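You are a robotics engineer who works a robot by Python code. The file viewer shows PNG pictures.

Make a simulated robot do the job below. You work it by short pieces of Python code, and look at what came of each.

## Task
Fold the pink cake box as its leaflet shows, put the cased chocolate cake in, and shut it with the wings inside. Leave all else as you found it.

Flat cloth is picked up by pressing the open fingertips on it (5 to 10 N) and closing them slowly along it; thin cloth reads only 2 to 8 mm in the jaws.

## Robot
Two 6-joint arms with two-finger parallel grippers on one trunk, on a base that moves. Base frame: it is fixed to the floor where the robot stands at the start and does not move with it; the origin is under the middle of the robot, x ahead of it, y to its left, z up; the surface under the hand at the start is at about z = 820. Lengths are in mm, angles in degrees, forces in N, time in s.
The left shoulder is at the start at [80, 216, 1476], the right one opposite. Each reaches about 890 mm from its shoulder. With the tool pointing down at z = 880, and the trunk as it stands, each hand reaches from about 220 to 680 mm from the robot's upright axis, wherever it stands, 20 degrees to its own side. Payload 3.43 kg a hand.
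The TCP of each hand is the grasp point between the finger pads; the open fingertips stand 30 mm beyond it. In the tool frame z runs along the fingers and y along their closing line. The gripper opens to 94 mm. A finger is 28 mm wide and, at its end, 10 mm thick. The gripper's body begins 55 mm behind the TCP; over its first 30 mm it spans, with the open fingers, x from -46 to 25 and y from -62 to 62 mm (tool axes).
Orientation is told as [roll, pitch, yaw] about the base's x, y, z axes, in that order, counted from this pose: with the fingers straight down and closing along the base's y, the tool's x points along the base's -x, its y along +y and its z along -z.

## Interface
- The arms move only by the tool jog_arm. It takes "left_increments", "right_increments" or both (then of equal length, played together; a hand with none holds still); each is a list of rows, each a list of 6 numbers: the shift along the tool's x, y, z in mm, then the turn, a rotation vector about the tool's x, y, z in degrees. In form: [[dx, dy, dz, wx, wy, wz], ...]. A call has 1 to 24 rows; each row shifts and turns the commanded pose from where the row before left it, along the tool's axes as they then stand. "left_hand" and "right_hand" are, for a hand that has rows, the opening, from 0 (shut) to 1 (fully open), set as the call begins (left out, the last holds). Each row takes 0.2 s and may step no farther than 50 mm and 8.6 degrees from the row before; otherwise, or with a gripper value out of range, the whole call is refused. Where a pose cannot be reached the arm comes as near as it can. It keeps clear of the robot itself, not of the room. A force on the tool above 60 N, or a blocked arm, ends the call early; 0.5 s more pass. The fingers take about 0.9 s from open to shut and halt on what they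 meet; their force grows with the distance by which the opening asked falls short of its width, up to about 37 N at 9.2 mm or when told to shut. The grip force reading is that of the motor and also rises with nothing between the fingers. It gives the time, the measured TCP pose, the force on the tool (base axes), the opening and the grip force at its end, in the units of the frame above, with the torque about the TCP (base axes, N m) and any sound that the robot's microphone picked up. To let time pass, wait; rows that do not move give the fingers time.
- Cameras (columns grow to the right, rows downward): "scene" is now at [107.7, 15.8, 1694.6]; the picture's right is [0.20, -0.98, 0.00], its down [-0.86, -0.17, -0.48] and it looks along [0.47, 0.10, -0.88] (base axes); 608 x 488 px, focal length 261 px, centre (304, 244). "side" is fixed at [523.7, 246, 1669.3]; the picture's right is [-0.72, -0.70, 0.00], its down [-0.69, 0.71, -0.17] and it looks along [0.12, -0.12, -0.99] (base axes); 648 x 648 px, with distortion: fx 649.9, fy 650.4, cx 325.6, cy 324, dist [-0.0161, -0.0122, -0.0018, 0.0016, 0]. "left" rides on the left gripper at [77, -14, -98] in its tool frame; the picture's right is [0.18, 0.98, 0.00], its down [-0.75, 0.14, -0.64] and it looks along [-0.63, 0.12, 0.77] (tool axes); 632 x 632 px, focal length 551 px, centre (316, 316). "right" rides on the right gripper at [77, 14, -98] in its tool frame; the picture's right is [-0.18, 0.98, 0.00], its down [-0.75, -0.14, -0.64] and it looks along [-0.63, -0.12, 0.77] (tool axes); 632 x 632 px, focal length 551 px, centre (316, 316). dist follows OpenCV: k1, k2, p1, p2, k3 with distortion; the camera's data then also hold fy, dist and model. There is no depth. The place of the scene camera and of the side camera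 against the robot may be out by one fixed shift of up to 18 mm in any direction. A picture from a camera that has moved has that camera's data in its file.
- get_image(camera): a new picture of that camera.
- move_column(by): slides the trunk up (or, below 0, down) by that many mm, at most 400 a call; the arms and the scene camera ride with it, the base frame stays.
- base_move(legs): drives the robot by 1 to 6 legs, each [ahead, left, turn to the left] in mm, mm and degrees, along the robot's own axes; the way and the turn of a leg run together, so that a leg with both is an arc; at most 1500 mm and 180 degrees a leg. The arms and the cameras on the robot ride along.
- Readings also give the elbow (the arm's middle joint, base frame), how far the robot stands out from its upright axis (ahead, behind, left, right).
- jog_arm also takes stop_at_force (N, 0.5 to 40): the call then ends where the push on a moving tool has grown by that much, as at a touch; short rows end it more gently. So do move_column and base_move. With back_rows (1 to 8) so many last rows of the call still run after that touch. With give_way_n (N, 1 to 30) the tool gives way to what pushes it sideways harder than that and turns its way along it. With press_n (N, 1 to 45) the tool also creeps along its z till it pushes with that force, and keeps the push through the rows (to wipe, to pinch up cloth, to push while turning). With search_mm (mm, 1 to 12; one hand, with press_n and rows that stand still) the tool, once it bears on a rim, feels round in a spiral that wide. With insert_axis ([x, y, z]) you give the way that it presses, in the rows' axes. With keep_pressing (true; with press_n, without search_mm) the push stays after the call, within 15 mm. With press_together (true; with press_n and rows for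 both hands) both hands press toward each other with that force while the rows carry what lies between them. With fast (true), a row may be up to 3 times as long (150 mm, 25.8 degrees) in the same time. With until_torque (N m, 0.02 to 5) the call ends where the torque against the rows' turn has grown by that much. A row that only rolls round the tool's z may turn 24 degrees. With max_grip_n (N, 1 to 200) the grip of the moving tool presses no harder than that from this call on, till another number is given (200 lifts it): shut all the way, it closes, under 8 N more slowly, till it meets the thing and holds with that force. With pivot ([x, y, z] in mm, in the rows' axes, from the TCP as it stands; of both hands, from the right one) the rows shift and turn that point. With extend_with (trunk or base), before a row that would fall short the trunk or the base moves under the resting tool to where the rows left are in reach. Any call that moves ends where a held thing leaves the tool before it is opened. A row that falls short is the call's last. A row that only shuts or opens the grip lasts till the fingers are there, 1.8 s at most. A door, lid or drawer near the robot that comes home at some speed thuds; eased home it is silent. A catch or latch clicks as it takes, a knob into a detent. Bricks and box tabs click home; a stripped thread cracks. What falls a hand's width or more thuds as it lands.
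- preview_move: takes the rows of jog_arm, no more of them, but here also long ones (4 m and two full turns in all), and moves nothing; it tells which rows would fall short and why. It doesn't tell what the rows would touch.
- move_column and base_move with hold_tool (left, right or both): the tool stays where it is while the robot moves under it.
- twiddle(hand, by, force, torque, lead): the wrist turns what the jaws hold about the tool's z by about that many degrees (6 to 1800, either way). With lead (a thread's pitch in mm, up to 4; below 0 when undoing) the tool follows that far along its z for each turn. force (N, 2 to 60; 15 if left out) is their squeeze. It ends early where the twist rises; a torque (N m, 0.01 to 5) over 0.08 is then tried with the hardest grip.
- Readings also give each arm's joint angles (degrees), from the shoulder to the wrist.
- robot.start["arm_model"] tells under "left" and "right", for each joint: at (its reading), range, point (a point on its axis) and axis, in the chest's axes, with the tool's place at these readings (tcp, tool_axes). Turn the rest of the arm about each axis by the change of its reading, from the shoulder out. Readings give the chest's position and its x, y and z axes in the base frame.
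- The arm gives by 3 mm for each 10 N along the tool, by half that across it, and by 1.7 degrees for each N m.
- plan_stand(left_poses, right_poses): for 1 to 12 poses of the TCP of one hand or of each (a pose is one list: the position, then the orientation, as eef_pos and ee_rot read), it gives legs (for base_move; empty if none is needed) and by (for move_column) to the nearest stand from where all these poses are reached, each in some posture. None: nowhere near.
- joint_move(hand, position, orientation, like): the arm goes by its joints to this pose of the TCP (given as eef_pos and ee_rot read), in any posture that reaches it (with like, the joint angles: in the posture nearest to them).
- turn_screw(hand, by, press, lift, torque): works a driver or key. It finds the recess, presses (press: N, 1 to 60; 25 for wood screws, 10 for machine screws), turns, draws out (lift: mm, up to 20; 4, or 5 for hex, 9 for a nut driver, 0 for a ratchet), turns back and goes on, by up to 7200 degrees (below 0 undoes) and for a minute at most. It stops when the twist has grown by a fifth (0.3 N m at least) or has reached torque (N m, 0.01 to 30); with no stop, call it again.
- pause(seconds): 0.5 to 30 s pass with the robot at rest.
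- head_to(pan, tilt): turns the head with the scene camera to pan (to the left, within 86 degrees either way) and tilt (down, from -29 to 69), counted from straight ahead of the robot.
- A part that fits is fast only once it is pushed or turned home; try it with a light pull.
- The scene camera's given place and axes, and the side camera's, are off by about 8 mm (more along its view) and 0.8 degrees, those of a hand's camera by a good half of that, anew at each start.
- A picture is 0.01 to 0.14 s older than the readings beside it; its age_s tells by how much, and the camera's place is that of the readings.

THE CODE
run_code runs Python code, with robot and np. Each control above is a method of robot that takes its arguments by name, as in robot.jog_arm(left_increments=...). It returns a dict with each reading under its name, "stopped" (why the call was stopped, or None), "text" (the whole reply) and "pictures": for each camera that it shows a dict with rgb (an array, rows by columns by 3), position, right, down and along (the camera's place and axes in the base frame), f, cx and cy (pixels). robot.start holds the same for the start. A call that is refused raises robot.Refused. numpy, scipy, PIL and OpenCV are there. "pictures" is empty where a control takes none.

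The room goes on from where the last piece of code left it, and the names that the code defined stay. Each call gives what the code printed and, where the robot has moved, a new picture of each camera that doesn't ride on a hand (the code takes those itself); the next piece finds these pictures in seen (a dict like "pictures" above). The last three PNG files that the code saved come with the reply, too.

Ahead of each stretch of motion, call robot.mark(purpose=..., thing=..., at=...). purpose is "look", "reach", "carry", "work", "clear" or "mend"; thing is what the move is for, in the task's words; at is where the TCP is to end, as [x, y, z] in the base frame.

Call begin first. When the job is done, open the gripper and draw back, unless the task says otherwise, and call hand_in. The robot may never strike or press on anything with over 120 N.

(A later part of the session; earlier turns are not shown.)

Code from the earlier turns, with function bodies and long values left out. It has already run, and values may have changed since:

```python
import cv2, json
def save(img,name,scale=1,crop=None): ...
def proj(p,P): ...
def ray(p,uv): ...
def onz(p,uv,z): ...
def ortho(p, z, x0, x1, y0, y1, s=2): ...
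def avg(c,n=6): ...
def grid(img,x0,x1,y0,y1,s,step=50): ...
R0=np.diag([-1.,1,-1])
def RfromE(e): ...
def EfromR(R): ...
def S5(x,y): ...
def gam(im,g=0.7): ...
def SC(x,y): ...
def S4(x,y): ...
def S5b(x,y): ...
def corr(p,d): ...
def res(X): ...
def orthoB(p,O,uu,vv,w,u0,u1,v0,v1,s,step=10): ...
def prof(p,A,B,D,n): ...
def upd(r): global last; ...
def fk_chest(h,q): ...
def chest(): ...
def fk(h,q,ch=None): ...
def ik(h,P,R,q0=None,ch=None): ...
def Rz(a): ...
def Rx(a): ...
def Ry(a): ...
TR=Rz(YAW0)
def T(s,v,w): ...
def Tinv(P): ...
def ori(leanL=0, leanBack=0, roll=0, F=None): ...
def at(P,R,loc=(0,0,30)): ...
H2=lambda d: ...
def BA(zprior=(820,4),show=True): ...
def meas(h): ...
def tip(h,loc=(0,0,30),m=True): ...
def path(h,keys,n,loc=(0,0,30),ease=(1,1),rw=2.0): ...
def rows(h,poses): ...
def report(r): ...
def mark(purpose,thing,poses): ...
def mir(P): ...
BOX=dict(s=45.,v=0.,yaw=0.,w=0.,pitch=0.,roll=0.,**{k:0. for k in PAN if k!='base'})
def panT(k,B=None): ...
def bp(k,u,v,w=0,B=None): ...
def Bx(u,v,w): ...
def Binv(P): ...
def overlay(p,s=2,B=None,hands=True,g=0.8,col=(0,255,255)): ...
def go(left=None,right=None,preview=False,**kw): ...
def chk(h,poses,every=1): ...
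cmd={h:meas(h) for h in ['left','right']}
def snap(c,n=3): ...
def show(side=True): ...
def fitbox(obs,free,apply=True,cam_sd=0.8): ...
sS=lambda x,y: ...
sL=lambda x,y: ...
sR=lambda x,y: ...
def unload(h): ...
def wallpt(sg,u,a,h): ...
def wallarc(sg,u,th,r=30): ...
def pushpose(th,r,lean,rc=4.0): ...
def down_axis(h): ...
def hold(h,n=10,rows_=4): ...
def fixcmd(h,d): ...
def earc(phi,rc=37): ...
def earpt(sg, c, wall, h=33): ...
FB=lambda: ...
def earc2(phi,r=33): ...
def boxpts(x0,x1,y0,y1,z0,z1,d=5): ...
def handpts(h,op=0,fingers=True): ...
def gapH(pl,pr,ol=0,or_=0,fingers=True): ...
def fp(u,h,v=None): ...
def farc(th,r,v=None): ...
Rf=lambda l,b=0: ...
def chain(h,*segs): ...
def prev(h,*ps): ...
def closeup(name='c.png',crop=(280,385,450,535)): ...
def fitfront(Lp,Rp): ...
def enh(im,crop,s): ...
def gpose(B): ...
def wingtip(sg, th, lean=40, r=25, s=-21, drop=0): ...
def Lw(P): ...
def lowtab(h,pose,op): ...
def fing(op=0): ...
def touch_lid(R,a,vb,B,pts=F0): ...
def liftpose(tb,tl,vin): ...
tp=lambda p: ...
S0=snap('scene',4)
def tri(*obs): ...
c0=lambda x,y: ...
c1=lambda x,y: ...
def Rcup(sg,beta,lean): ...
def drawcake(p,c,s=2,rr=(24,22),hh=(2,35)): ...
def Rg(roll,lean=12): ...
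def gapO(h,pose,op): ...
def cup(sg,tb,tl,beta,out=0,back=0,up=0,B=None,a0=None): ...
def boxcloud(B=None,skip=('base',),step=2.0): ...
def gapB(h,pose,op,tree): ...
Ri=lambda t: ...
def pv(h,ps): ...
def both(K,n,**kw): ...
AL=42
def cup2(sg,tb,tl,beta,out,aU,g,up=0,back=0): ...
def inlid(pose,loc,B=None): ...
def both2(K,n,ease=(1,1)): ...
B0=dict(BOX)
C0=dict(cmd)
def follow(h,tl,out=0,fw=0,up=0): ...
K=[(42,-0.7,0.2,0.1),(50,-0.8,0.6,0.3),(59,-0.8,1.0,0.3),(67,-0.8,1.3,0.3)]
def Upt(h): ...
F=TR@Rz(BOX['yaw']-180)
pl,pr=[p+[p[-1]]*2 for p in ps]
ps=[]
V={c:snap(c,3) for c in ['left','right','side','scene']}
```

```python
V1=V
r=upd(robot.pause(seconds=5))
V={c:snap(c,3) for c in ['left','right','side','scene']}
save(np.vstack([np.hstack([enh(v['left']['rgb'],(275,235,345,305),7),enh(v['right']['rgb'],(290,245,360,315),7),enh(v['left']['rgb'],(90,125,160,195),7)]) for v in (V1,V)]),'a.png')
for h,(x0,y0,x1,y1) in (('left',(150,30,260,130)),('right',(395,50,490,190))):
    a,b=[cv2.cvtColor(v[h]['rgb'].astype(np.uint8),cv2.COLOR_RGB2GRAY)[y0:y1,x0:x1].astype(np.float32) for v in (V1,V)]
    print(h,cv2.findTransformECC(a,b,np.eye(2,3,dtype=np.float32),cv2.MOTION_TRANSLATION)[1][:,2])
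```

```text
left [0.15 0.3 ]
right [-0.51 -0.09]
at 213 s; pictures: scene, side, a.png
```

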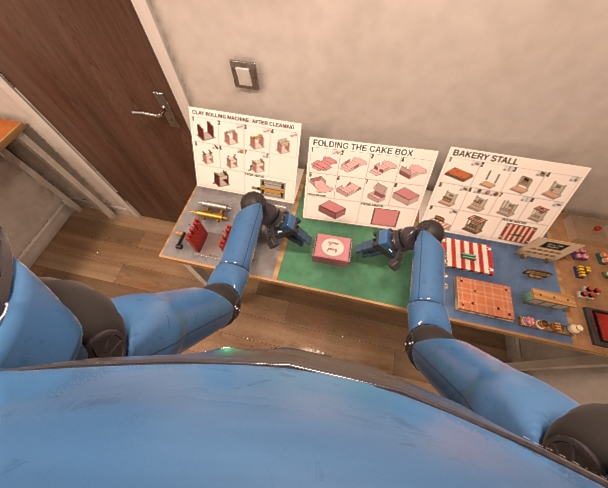

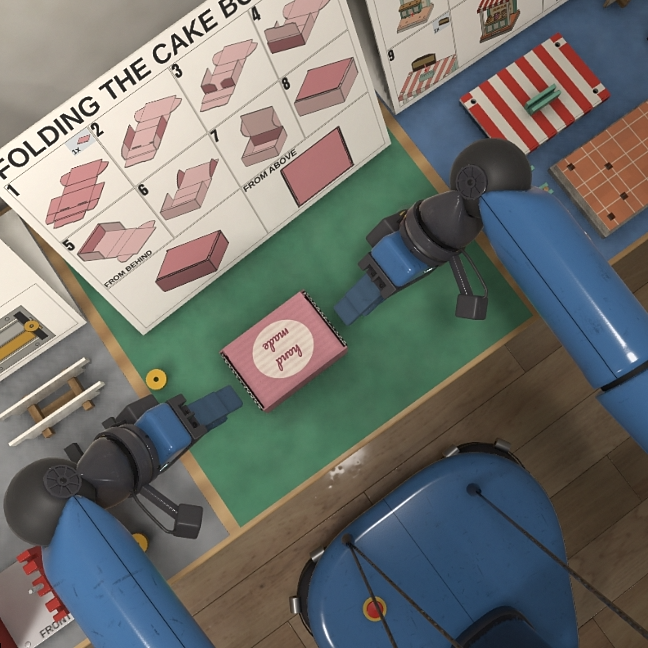

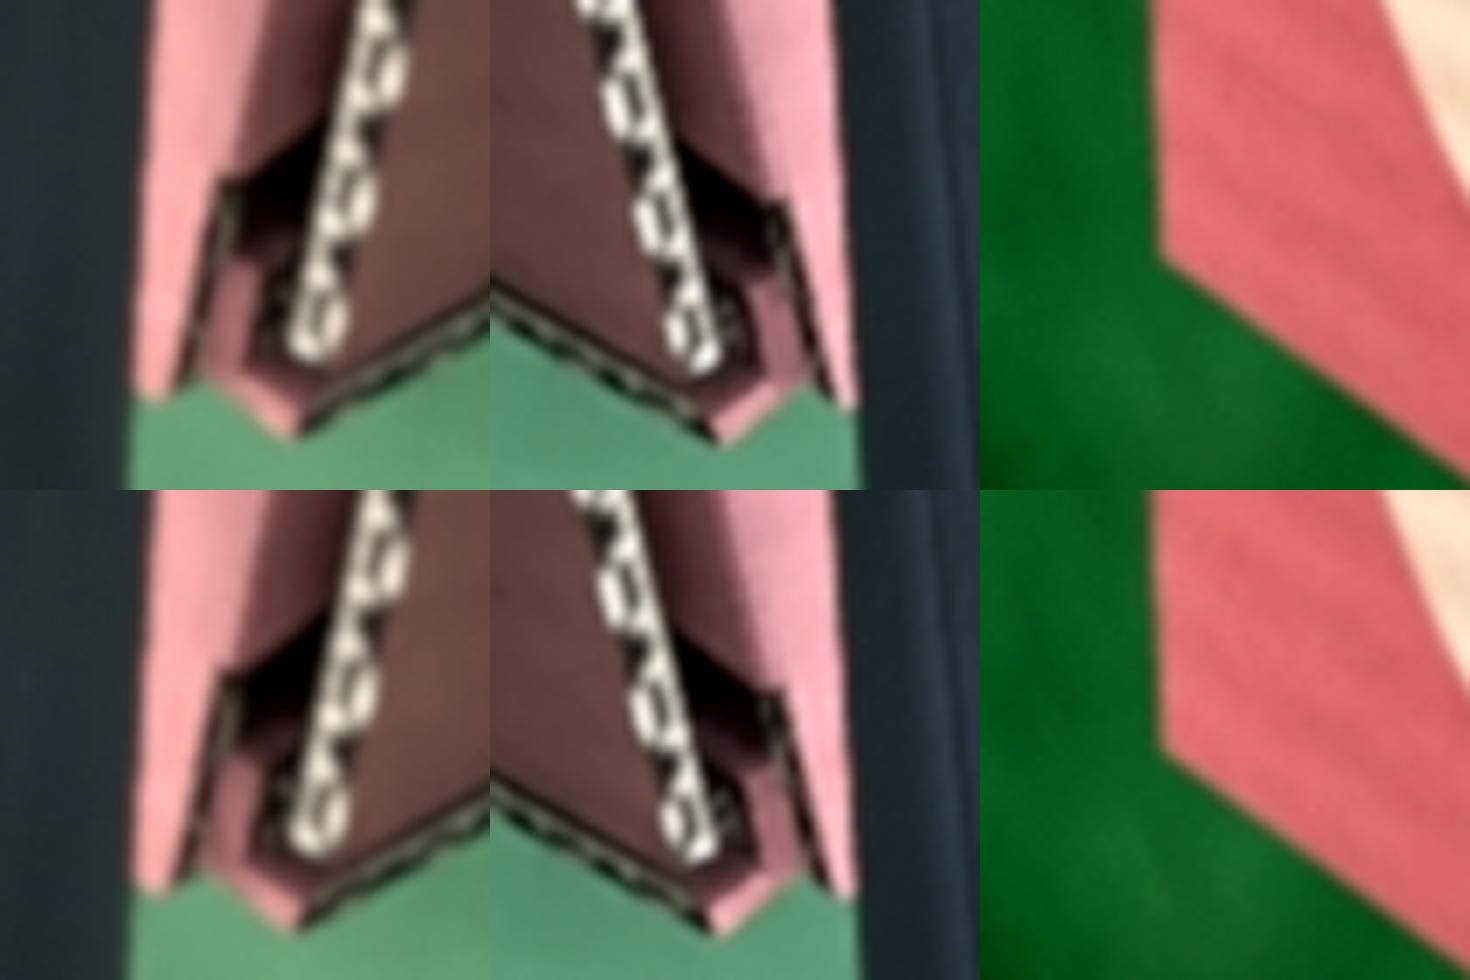

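```python
pl=path('left',[(T(60,160,165),Rcup(1,16,24))],9); pr=path('right',[(T(60,-140,165),Rcup(-1,16,24))],9)
g=[gapO('right',q,94) for q in pr]; print(g); assert min(g)>40
mark('clear','pink cake box',pl)
r=go(pl,pr,left_hand=1,right_hand=1)
V={c:snap(c,3) for c in ['left','right','side','scene']}
save(np.hstack([cv2.resize(gam(im),None,fx=1.5,fy=1.5,interpolation=cv2.INTER_CUBIC) for im in (robot.start['pictures']['side']['rgb'],V['side']['rgb'])]),'a.png')
save(np.vstack([enh(im,(150,95,608,345),4) for im in (S0['rgb'],V['scene']['rgb'])]),'b.png')
save(np.hstack([gam(V[h]['rgb'],0.7) for h in ('left','right')]),'c.png')
```

```text
[83, 92, 100, 108, 109, 105, 103, 103, 103]
t 214.9 stopped: None
  left tip [ 59.23 160.14 164.66] err [-0.77  0.14 -0.34] F [-0.41  0.03 -1.  ] M [ 0.03 -0.    0.01] open 94.2 0.1
  right tip [  61.39 -140.36  166.57] err [ 1.39 -0.36  1.57] F [-0.18 -0.13  0.5 ] M [-0.02 -0.   -0.01] open 93.9 0.0
  > left joints allow a turn about the tool's z of: [160.0, -170.0]
  > right joints allow a turn about the tool's z of: [170.0, -170.0]
  > trunk travel left (down, up): [-807.0, 33.0]
at 215 s; pictures: scene, side, a.png, b.png, c.png
```

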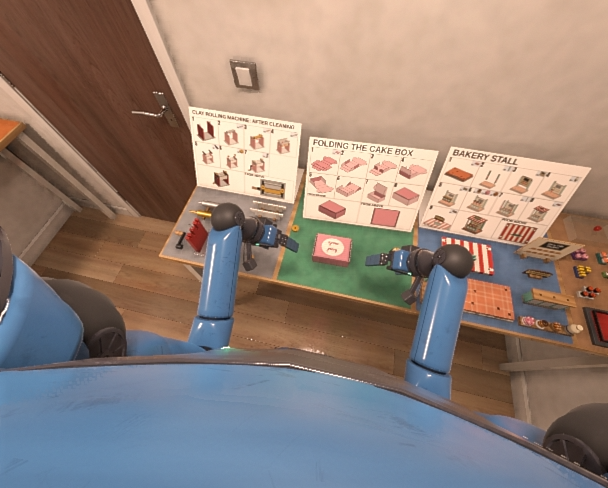

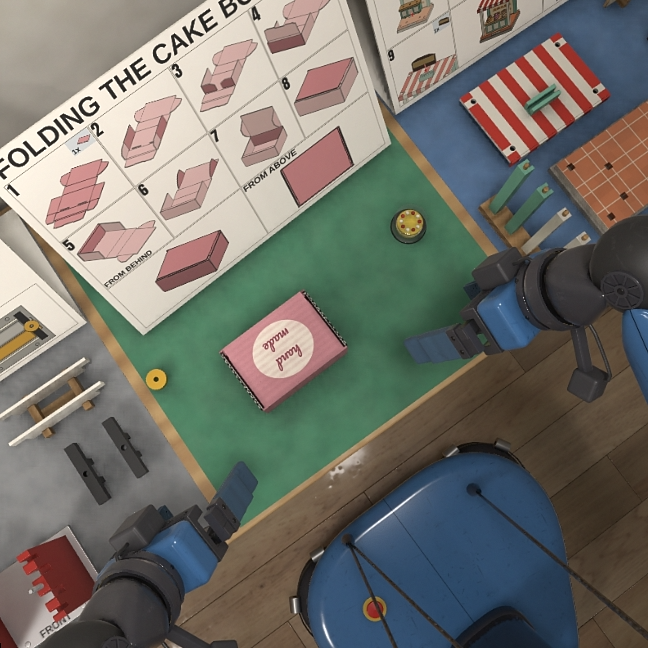

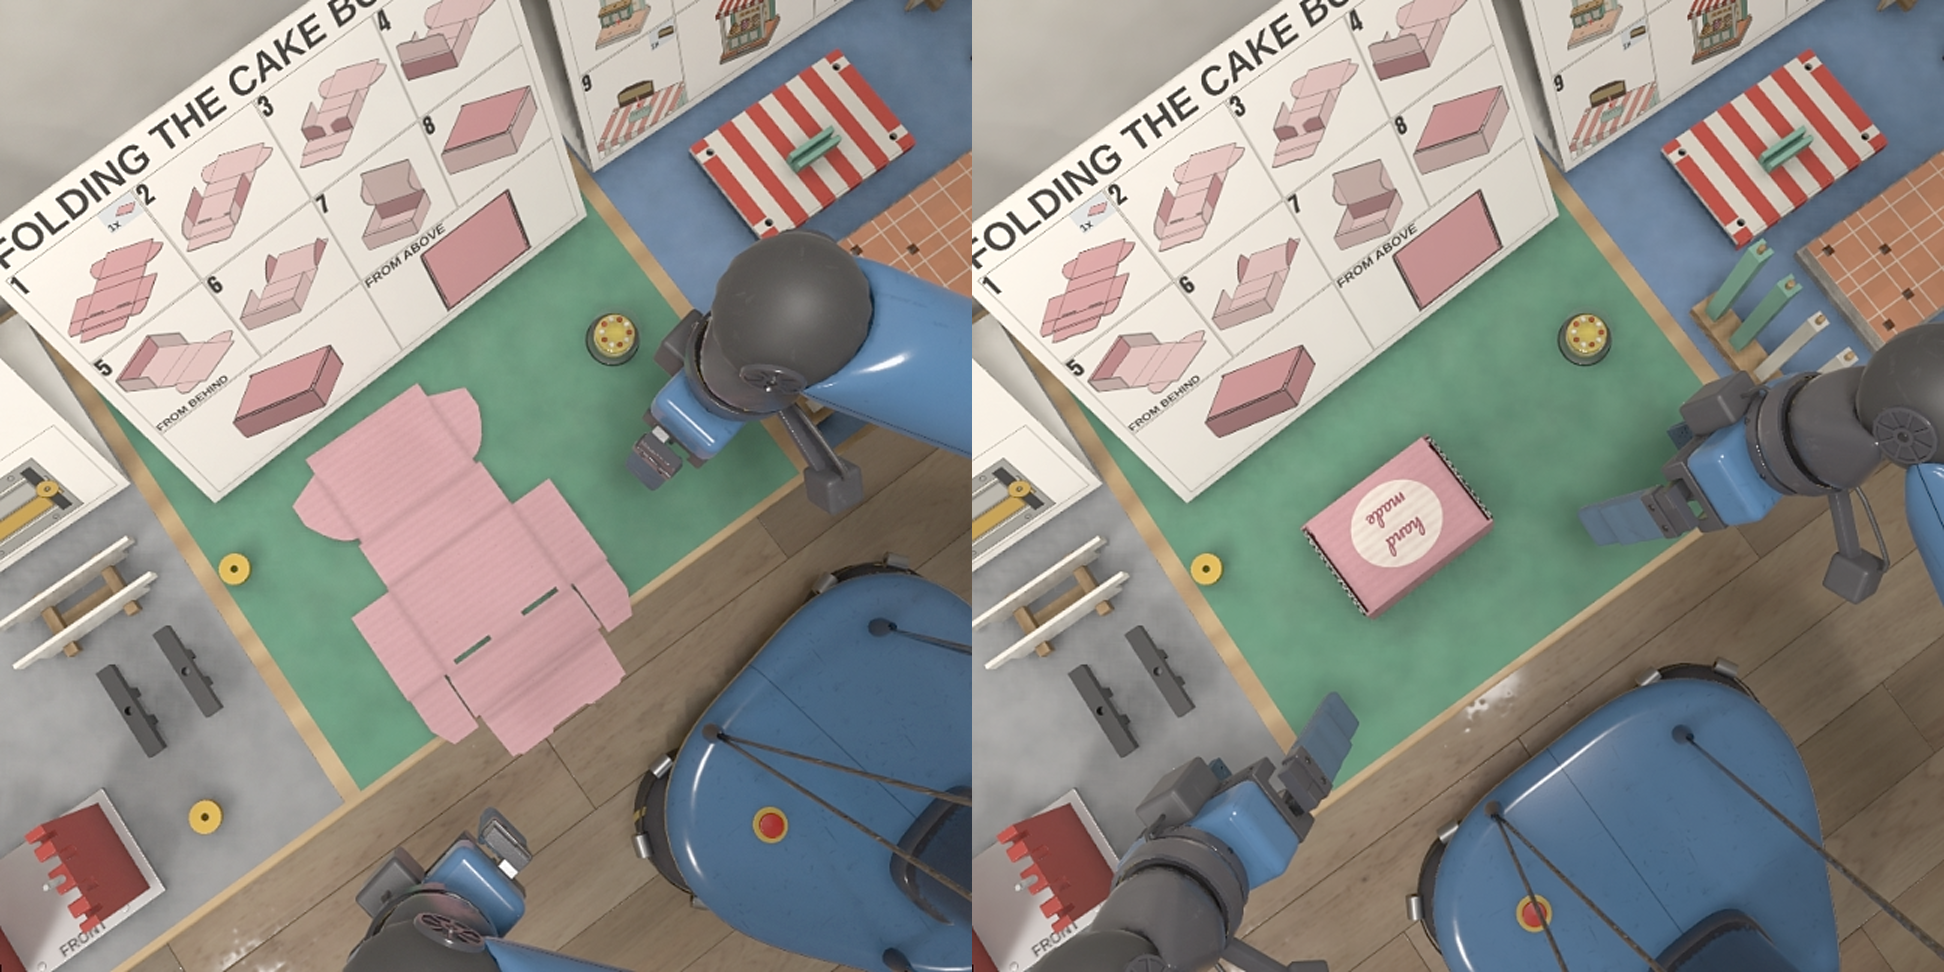

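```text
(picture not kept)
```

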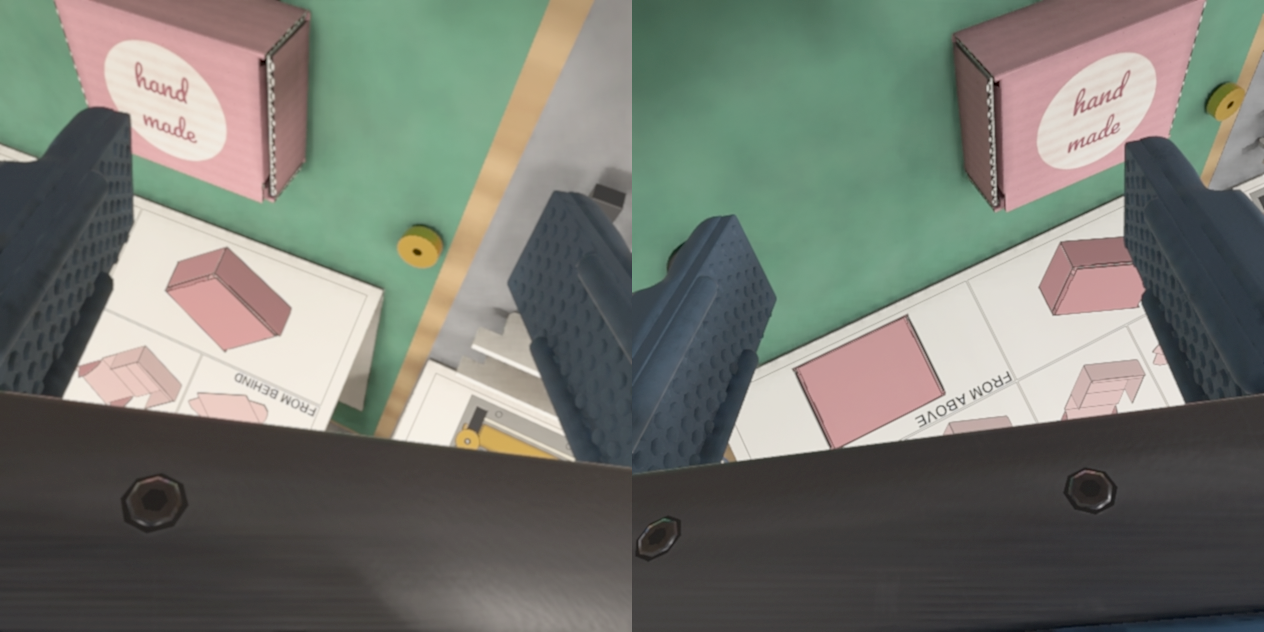

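Request:
hand_in()

```text
Handed in.
```

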